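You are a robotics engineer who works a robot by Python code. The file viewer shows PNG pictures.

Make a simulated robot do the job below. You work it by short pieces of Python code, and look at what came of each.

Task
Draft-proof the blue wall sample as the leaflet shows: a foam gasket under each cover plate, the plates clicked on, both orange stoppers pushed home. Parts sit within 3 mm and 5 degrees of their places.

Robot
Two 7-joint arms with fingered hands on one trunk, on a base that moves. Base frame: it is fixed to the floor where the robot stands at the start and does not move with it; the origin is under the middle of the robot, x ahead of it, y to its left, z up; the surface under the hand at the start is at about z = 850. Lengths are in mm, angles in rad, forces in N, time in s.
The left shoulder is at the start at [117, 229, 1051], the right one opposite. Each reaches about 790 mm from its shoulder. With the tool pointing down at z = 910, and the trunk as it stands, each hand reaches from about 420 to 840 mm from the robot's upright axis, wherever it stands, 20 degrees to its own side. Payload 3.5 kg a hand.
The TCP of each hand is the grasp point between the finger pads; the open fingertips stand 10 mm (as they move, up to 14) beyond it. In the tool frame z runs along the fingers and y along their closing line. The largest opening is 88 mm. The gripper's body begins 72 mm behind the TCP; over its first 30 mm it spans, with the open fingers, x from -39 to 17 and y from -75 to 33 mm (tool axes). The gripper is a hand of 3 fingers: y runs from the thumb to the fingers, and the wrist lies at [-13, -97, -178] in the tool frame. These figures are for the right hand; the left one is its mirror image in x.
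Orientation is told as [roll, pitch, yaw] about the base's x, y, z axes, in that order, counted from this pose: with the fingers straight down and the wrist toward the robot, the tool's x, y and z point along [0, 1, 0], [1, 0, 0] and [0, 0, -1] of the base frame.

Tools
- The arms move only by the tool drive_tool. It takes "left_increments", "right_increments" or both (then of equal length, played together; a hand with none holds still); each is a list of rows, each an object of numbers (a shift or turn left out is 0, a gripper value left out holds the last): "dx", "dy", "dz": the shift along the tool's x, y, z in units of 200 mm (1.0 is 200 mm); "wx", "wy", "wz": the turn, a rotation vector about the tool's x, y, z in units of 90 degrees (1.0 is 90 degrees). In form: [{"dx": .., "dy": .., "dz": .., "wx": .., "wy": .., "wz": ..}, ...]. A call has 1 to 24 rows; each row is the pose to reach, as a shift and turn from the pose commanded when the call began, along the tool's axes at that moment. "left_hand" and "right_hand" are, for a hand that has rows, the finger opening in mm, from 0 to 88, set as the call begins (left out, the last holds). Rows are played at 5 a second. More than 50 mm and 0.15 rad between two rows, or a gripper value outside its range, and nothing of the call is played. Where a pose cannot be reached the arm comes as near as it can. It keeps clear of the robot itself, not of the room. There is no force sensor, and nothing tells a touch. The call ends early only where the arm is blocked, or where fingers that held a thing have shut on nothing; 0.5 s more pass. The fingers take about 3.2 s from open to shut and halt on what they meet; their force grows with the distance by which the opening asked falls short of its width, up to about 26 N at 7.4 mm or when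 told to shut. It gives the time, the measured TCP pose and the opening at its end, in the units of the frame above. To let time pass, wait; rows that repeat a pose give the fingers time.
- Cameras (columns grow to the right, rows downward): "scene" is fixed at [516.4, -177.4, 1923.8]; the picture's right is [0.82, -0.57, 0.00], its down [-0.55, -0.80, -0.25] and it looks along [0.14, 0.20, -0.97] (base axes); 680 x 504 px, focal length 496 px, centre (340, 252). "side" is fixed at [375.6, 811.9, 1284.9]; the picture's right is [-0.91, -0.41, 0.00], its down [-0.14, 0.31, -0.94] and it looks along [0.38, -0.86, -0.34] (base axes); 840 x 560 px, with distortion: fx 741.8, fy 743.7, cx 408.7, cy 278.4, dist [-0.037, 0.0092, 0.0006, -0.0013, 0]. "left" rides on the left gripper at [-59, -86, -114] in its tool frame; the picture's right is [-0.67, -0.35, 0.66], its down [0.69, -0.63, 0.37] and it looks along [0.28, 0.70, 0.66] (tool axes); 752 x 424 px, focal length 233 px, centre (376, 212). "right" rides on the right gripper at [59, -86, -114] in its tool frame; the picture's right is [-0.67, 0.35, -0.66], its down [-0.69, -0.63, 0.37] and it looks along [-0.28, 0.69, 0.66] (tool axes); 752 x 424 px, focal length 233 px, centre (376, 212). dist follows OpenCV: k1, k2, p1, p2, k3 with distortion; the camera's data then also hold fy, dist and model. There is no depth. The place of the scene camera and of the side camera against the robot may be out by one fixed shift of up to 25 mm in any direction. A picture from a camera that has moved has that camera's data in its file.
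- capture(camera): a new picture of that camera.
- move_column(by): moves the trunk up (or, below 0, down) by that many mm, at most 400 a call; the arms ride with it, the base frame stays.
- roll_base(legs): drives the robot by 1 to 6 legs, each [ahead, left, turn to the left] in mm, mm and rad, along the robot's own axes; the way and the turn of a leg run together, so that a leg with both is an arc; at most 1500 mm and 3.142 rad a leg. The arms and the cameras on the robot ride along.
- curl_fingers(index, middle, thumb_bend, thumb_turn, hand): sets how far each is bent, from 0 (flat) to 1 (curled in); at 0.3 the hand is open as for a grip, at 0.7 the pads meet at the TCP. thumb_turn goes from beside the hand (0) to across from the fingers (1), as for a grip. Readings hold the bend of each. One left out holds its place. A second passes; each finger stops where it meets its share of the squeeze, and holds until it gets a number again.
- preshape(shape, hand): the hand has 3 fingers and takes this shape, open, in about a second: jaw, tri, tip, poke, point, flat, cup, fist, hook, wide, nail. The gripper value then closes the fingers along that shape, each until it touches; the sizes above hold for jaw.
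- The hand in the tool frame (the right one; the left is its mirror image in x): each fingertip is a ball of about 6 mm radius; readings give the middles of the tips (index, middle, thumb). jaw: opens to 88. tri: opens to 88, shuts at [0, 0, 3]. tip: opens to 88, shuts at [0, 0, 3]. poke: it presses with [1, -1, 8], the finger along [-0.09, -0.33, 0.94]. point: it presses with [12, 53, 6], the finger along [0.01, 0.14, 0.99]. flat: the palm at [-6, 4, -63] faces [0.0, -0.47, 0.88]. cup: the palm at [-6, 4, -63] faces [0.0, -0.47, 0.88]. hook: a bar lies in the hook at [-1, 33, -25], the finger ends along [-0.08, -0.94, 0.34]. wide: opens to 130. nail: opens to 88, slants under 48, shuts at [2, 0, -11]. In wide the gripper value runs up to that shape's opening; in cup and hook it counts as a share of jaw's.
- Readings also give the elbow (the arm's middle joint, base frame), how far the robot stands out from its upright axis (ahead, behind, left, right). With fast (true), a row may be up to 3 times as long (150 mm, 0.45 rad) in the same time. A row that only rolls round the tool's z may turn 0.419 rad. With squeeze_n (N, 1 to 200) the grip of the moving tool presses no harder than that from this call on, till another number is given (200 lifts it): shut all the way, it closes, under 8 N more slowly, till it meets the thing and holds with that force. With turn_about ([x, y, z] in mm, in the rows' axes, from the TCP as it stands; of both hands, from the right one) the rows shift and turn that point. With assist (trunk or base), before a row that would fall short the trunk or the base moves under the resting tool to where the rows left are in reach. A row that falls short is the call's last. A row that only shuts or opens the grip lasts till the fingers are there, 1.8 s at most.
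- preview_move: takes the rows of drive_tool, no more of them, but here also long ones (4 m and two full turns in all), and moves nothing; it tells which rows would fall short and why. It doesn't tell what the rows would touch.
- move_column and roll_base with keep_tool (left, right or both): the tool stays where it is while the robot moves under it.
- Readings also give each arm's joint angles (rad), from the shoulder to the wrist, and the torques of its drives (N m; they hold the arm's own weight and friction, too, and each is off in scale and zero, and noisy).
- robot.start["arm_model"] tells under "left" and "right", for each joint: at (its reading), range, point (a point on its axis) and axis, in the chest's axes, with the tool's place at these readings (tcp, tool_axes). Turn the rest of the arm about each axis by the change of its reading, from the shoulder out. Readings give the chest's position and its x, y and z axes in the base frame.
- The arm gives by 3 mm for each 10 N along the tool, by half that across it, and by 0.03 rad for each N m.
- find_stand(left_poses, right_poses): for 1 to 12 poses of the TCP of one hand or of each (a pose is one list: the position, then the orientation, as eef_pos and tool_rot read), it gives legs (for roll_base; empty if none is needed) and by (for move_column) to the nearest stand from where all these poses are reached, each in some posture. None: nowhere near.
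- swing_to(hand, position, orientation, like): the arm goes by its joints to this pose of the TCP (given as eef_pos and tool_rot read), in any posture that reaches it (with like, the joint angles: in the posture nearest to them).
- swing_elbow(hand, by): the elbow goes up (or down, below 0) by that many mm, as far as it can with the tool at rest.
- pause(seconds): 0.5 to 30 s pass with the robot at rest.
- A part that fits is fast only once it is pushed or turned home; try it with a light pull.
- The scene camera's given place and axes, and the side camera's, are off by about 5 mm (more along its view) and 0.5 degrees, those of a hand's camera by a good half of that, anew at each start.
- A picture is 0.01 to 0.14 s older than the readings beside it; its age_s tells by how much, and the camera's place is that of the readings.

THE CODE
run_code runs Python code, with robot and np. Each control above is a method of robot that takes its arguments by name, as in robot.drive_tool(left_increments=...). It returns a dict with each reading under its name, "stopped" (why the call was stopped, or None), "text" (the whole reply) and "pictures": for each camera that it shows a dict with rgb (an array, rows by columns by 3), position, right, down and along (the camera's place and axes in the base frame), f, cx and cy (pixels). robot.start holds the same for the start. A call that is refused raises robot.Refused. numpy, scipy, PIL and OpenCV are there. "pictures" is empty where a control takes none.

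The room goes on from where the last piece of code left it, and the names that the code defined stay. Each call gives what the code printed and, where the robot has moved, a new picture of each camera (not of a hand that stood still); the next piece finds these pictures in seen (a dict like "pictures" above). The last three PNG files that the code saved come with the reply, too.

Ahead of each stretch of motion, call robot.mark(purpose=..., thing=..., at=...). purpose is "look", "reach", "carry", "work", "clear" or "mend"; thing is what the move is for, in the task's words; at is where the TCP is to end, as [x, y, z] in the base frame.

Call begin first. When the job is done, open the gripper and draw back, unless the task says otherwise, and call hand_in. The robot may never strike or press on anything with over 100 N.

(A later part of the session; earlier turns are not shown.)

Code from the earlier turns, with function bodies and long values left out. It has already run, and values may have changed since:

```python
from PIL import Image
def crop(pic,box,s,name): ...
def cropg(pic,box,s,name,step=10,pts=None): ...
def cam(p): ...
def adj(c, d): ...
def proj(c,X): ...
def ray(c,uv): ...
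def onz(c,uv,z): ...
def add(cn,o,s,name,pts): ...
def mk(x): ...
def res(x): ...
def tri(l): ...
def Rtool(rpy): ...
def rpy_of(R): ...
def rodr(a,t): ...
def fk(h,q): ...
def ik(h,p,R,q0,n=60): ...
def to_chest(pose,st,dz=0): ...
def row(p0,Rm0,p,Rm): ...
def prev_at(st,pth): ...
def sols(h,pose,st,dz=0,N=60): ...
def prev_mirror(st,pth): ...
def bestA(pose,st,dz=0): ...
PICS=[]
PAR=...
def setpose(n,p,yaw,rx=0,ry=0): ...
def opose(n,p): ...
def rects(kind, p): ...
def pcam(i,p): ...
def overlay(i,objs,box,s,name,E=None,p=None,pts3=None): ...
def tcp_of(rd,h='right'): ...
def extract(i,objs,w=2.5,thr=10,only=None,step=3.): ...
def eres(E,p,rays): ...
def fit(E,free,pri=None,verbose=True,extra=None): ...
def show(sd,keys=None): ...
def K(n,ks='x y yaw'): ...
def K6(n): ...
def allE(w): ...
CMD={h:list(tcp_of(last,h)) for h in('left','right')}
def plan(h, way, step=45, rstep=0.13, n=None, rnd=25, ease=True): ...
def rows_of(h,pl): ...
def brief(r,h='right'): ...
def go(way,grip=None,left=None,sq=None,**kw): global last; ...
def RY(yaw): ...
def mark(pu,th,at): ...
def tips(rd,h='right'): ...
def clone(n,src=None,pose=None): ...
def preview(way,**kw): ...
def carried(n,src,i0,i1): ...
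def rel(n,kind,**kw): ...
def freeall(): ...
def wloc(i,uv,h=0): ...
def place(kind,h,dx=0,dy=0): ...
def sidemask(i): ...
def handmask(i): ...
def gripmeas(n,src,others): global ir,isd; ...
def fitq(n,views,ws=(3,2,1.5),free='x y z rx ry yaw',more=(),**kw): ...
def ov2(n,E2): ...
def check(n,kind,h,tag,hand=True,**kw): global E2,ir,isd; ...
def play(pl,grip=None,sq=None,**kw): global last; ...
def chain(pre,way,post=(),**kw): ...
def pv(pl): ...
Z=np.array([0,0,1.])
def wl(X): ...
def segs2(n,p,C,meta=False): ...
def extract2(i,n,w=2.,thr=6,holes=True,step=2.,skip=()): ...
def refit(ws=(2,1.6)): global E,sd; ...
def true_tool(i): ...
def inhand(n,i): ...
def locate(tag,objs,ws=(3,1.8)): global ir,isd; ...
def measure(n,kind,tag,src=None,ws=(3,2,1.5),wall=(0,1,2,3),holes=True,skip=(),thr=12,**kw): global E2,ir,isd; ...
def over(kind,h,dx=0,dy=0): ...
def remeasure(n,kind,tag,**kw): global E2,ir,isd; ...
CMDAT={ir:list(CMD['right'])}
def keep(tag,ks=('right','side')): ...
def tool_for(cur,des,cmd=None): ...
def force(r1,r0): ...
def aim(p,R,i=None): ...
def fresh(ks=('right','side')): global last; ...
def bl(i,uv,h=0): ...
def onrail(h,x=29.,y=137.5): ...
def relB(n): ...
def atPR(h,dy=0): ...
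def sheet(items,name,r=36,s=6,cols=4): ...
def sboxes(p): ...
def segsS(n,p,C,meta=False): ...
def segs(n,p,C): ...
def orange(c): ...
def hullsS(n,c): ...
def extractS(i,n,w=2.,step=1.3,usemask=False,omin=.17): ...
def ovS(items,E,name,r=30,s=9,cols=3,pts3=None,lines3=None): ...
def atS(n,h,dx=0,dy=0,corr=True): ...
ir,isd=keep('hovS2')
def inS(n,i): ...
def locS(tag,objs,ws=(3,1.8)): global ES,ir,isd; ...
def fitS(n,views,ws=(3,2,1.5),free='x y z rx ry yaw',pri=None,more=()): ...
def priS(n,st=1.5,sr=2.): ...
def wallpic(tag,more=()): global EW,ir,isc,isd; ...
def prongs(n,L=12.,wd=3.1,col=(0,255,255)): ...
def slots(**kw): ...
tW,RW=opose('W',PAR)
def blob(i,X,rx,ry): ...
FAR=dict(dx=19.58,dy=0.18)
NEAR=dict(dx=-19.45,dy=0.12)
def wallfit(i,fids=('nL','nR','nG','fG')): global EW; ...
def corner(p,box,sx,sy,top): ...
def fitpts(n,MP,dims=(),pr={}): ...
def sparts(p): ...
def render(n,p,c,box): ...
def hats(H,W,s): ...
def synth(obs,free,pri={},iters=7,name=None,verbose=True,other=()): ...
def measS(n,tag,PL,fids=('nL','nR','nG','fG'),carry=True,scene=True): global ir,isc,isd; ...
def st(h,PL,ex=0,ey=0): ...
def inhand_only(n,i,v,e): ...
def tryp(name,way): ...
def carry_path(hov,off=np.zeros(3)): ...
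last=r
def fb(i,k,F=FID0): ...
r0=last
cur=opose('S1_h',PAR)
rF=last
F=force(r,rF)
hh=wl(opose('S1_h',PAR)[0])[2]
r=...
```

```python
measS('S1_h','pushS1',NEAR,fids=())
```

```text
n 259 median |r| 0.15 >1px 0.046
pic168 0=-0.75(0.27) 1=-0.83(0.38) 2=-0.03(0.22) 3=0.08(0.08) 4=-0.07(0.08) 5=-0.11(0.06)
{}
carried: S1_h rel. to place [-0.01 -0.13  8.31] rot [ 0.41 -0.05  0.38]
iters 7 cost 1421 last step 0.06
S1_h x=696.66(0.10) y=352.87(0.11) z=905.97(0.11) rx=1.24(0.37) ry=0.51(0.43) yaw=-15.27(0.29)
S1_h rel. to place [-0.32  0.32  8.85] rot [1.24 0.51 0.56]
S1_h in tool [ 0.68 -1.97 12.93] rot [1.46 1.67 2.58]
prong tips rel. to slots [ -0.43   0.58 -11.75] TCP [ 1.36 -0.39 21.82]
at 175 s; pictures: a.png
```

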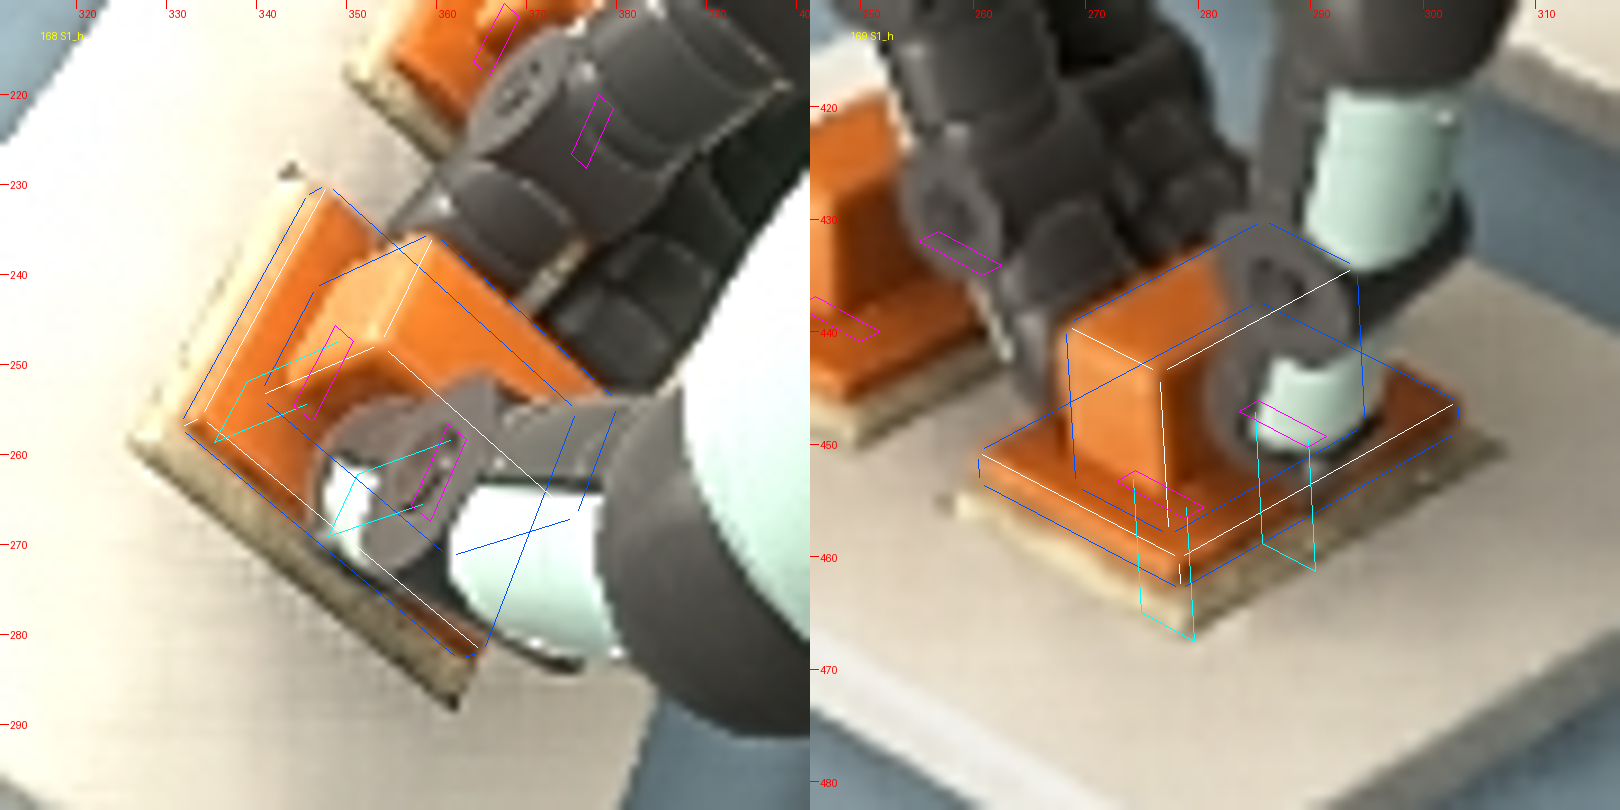

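```python
r=play([st(h,NEAR) for h in (6,9,11.0)]); force(r,rF)
fresh(('right','side','scene')); measS('S1_h','pullS1',NEAR,fids=(),carry=False)
```

```text
t 176.2 stopped None pos [698.9 351.4 920.3] rpy [ -0.29  -0.97 -17.82] err [-4.05 -0.21 -1.71] [-0.36 -0.21  0.32] w 6.7 tips [[5.9, 6.8, 4.5], [-9.4, 8.4, 1.6], [0.6, -12.0, 1.9]] 
   q [2.189, 0.443, -1.524, 1.494, 2.039, -2.091, 2.728] tau [15.55, 5.41, 6.03, -2.22, -1.01, -0.53, 0.17] elbow [605.4, 81.8, 1137.7] chest [224.7, 194.0, 1030.9]
force on hand [-1.09 -1.94 -3.22]
n 253 median |r| 0.13 >1px 0.028
pic171 0=-1.31(0.27) 1=-0.35(0.38) 2=-0.29(0.22) 3=0.01(0.08) 4=0.02(0.08) 5=-0.12(0.06)
{}
iters 4 cost 1280 last step 0.05
S1_h x=696.99(0.10) y=352.67(0.12) z=905.55(0.12) rx=1.73(0.38) ry=0.51(0.42) yaw=-15.14(0.31)
S1_h rel. to place [0.05 0.22 8.43] rot [1.73 0.51 0.7 ]
S1_h in tool [ 0.7  -1.9  13.92] rot [2.1  1.39 2.76]
prong tips rel. to slots [ -0.06   0.58 -12.16] TCP [ 1.71 -0.46 22.38]
at 176 s; pictures: scene, side, a.png
```

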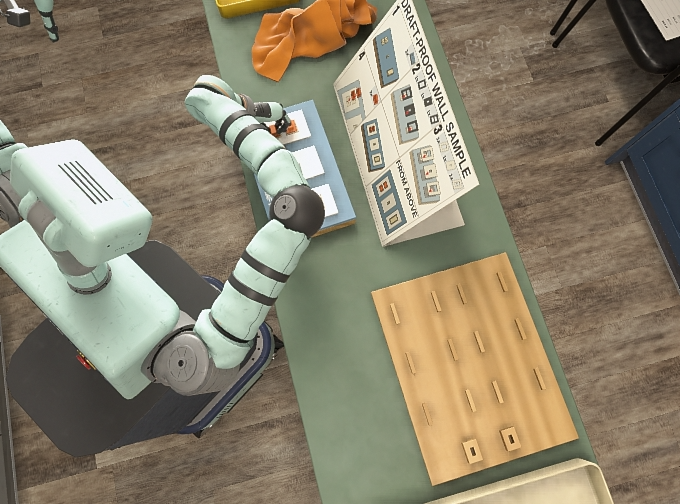

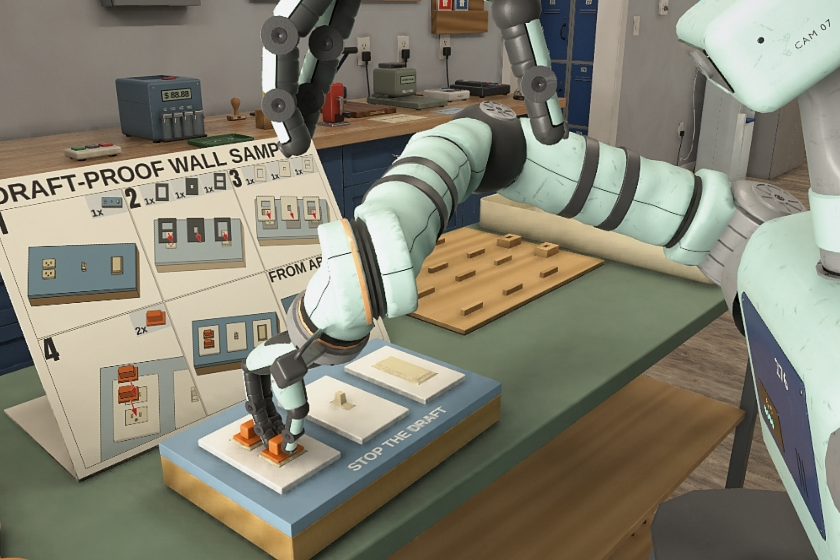

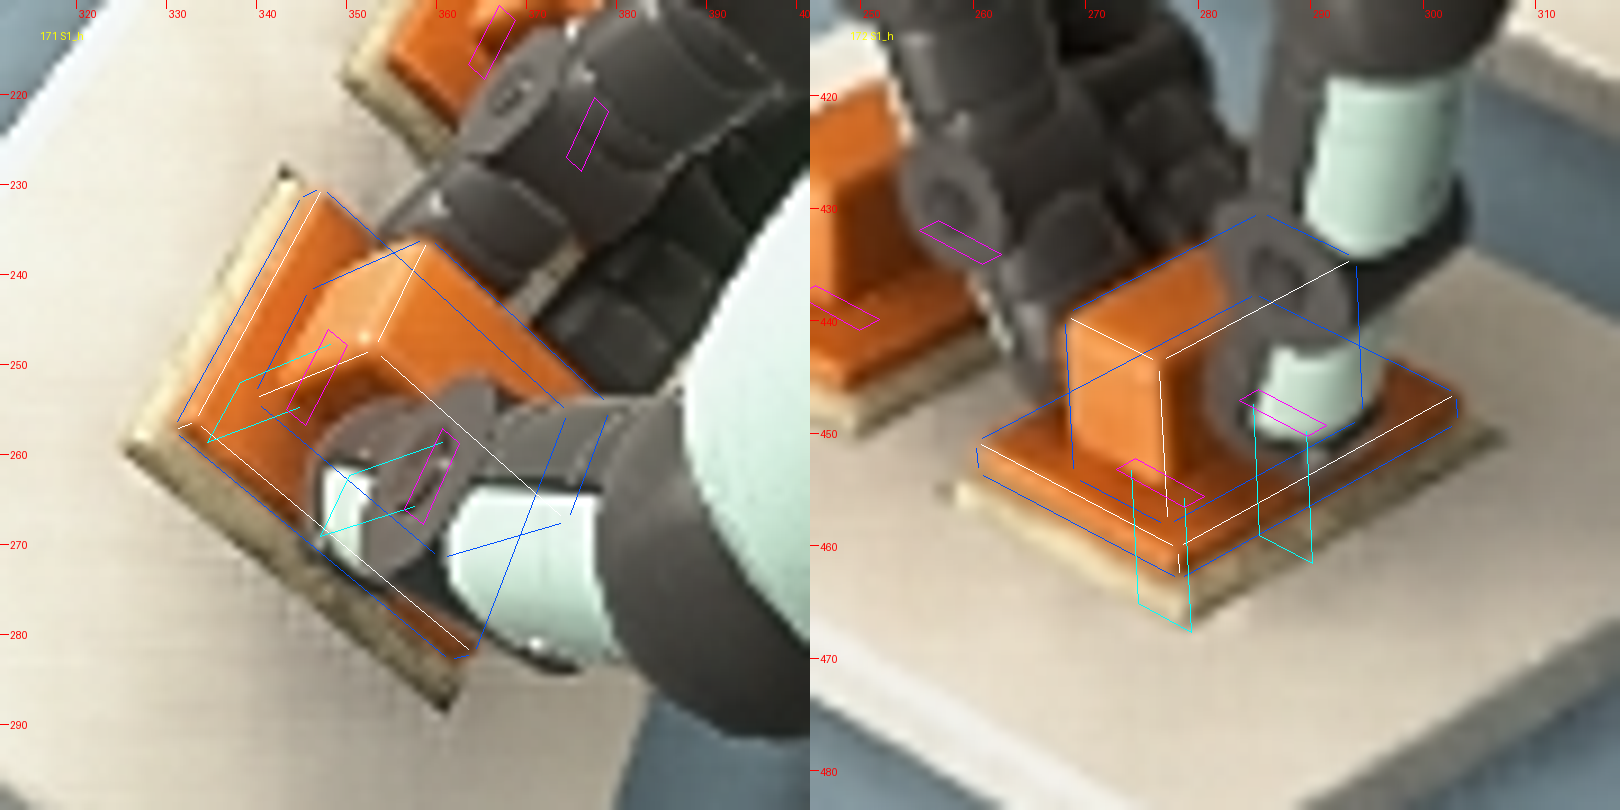

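```python
clone('S1_p','S1_h')
p,R=CMD['right']; op=(p-Z*0.4+RW@np.array([-.8,0,0]),R)
up=[(op[0]+Z*8,R),(op[0]+np.array([-3,-2,24.]),R)]
sv=CMD['right']; CMD['right']=list(up[-1])
end=np.array([600,40,1020.])
pl=chain([],[(up[-1][0]+np.array([-12,-30,25.]),R),(end,RY(0))]); CMD['right']=sv
if pv([op]+up+pl):
    mark('clear','second orange stopper',end)
    play([op],grip=20,sq=200); print(last['right_gripper_width'])
    play(up); play(pl,grip=88)
```

```text
12 every row is in reach
t 177.4 stopped None pos [697.6 352.2 921.2] rpy [ -0.29  -0.97 -17.82] err [-4.58  0.38 -0.41] [-0.36 -0.21  0.32] w 19.1 tips [[6.5, 15.8, 3.9], [-8.9, 14.9, 3.0], [0.1, -16.9, 3.4]] 
   q [2.189, 0.445, -1.524, 1.496, 2.04, -2.091, 2.728] tau [13.69, 4.72, 5.15, -1.97, -0.46, -0.35, 0.02] elbow [601.3, 82.4, 1139.3] chest [224.4, 194.1, 1031.2]
19.1
t 178.2 stopped None pos [693.9 349.1 944.8] rpy [ -0.17  -0.97 -17.82] err [-5.28 -0.72 -0.81] [-0.25 -0.25  0.32] w 20.2 tips [[5.0, 15.3, 2.3], [-8.1, 15.3, 2.6], [0.1, -16.9, 3.4]] 
   q [2.238, 0.464, -1.517, 1.497, 2.098, -2.112, 2.723] tau [13.25, 4.74, 5.33, -2.05, -0.39, -0.28, 0.01] elbow [598.3, 77.1, 1154.9] chest [224.2, 193.8, 1031.2]
t 180.8 stopped None pos [ 596.1   37.7 1020.9] rpy [ 0.29 -0.23  0.23] err [-3.9 -2.3  0.9] [ 0.29 -0.23  0.23] w 81.3 tips [[4.7, 48.0, 2.8], [-9.2, 50.0, 3.3], [-1.0, -49.8, 1.4]] 
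   q [1.564, 1.539, -0.389, 2.517, 2.595, -2.443, 2.494] tau [6.6, 3.13, 3.35, -3.03, -0.41, -0.26, 0.03] elbow [526.9, -245.5, 1104.4] chest [225.2, 193.8, 1030.7]
at 181 s; pictures: scene, right, side
```

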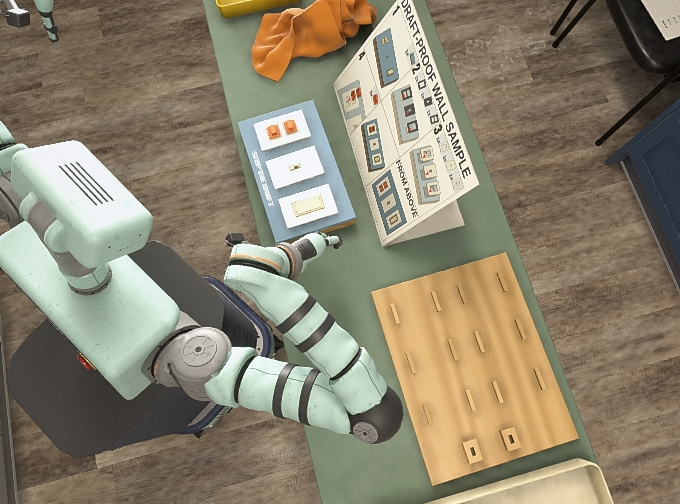

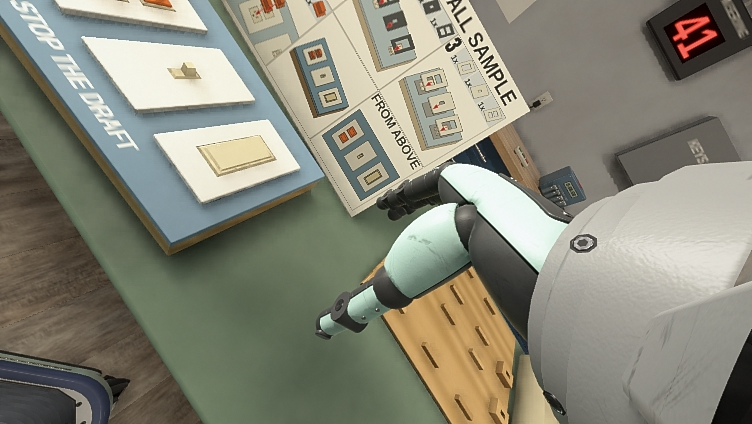

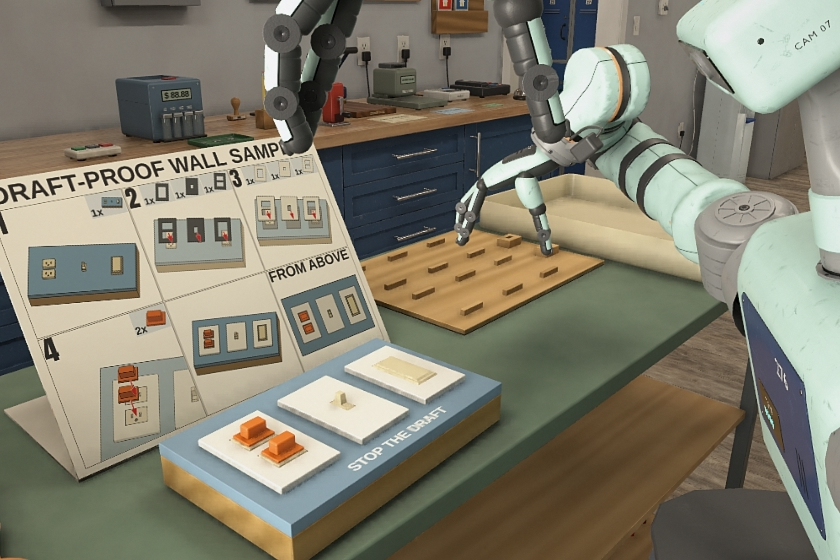

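```python
fresh(('right','side','scene','left'))
ir,isd,isc,il=keep('final',('right','side','scene','left'))
for n,k in (('PT_qp','T'),('PD_qp','D'),('PR_qp','R')):
    m=n+'f'; clone(m,n)
    for w in (2,1.5): E2=[e for i in (isd,isc) for e in extract2(i,m,w,thr=12,holes=False)]; fit(E2,K(m,'x y z yaw'),verbose=False)
    rel(m,k)
for n,PL in (('S2_p',FAR),('S1_p',NEAR)):
    synth([(isd,n),(isc,n)],K(n,'x y z rx ry yaw'),pri=priS(n,2,4),iters=10,verbose=False); rel(n,'D',**PL)
a=cropg(PICS[3][2],(150,320,510,560),2.6,'/tmp/t.jpg',0); b=cropg(PICS[isd][2],(150,320,510,560),2.6,'/tmp/t.jpg',0)
Image.fromarray(np.concatenate([np.array(a),np.array(b)],1)).save('a.png')
Image.fromarray(np.concatenate([PICS[0][2]['rgb'],PICS[isc][2]['rgb']],1)).save('b.png')
cropg(PICS[il][2],(540,30,752,220),6,'c.png',0)
print(last['right_gripper_width'],last['right_eef_pos'])
```

```text
PT_qpf rel. to place [-0.12  0.4   7.31] rot [0.   0.   1.08]
PD_qpf rel. to place [-0.14  0.48  7.2 ] rot [-0.12  0.09 -0.15]
PR_qpf rel. to place [-0.12  0.75  7.43] rot [-0.09  0.16 -0.38]
S2_p rel. to place [ 0.02 -0.25  8.3 ] rot [ 0.27  0.02 -0.5 ]
S1_p rel. to place [ 0.02 -0.29  8.38] rot [-0.2  -0.76 -0.84]
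81.3 [596.1, 37.7, 1020.9]
at 184 s; pictures: a.png, b.png, c.png
```

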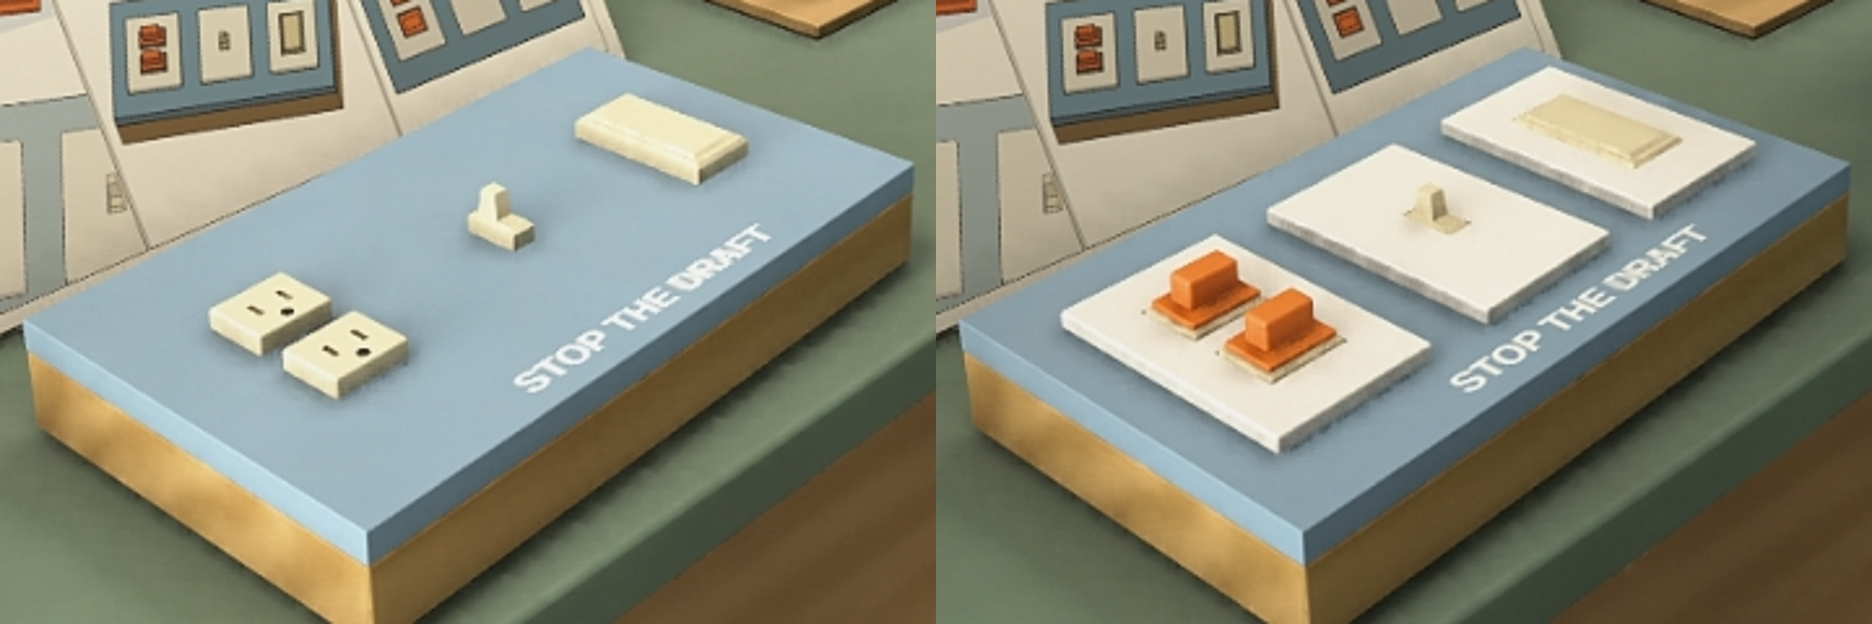

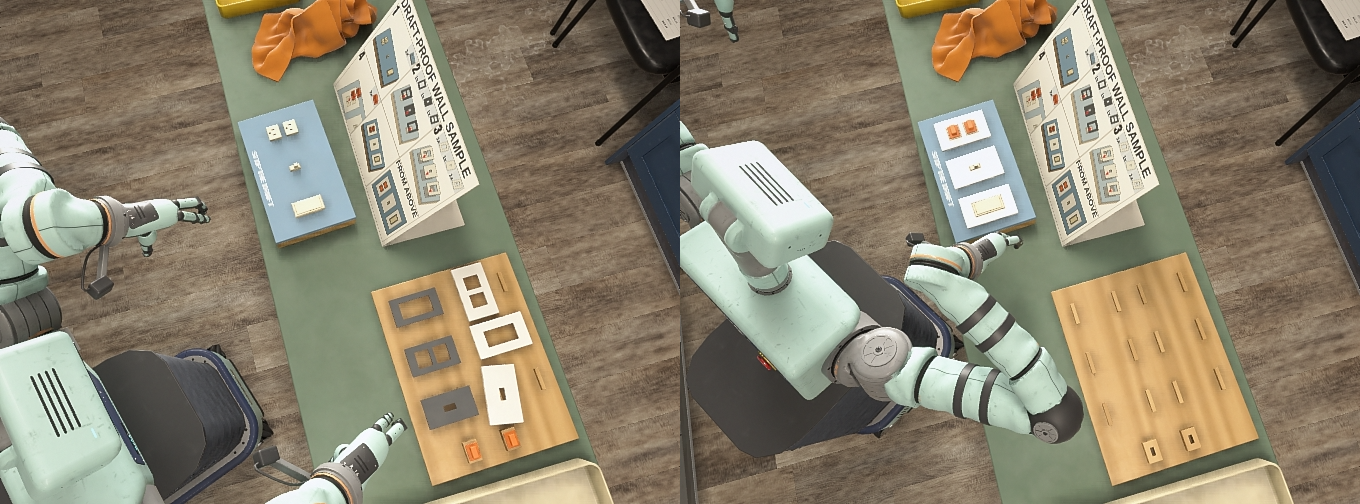

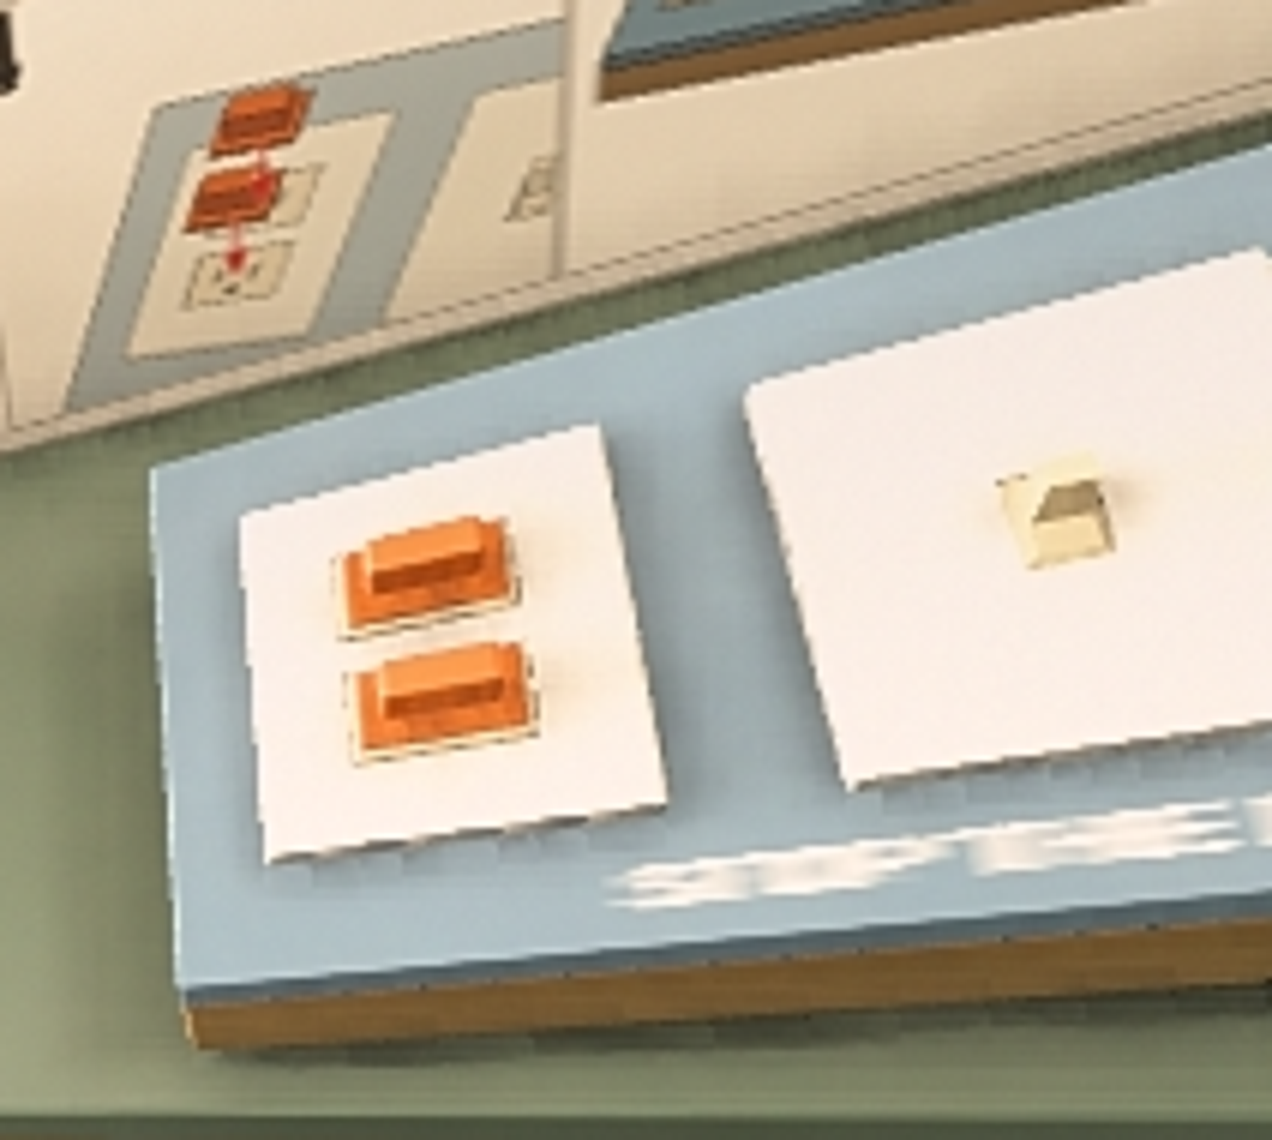

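Request:
hand_in()

```text
Handed in.
```

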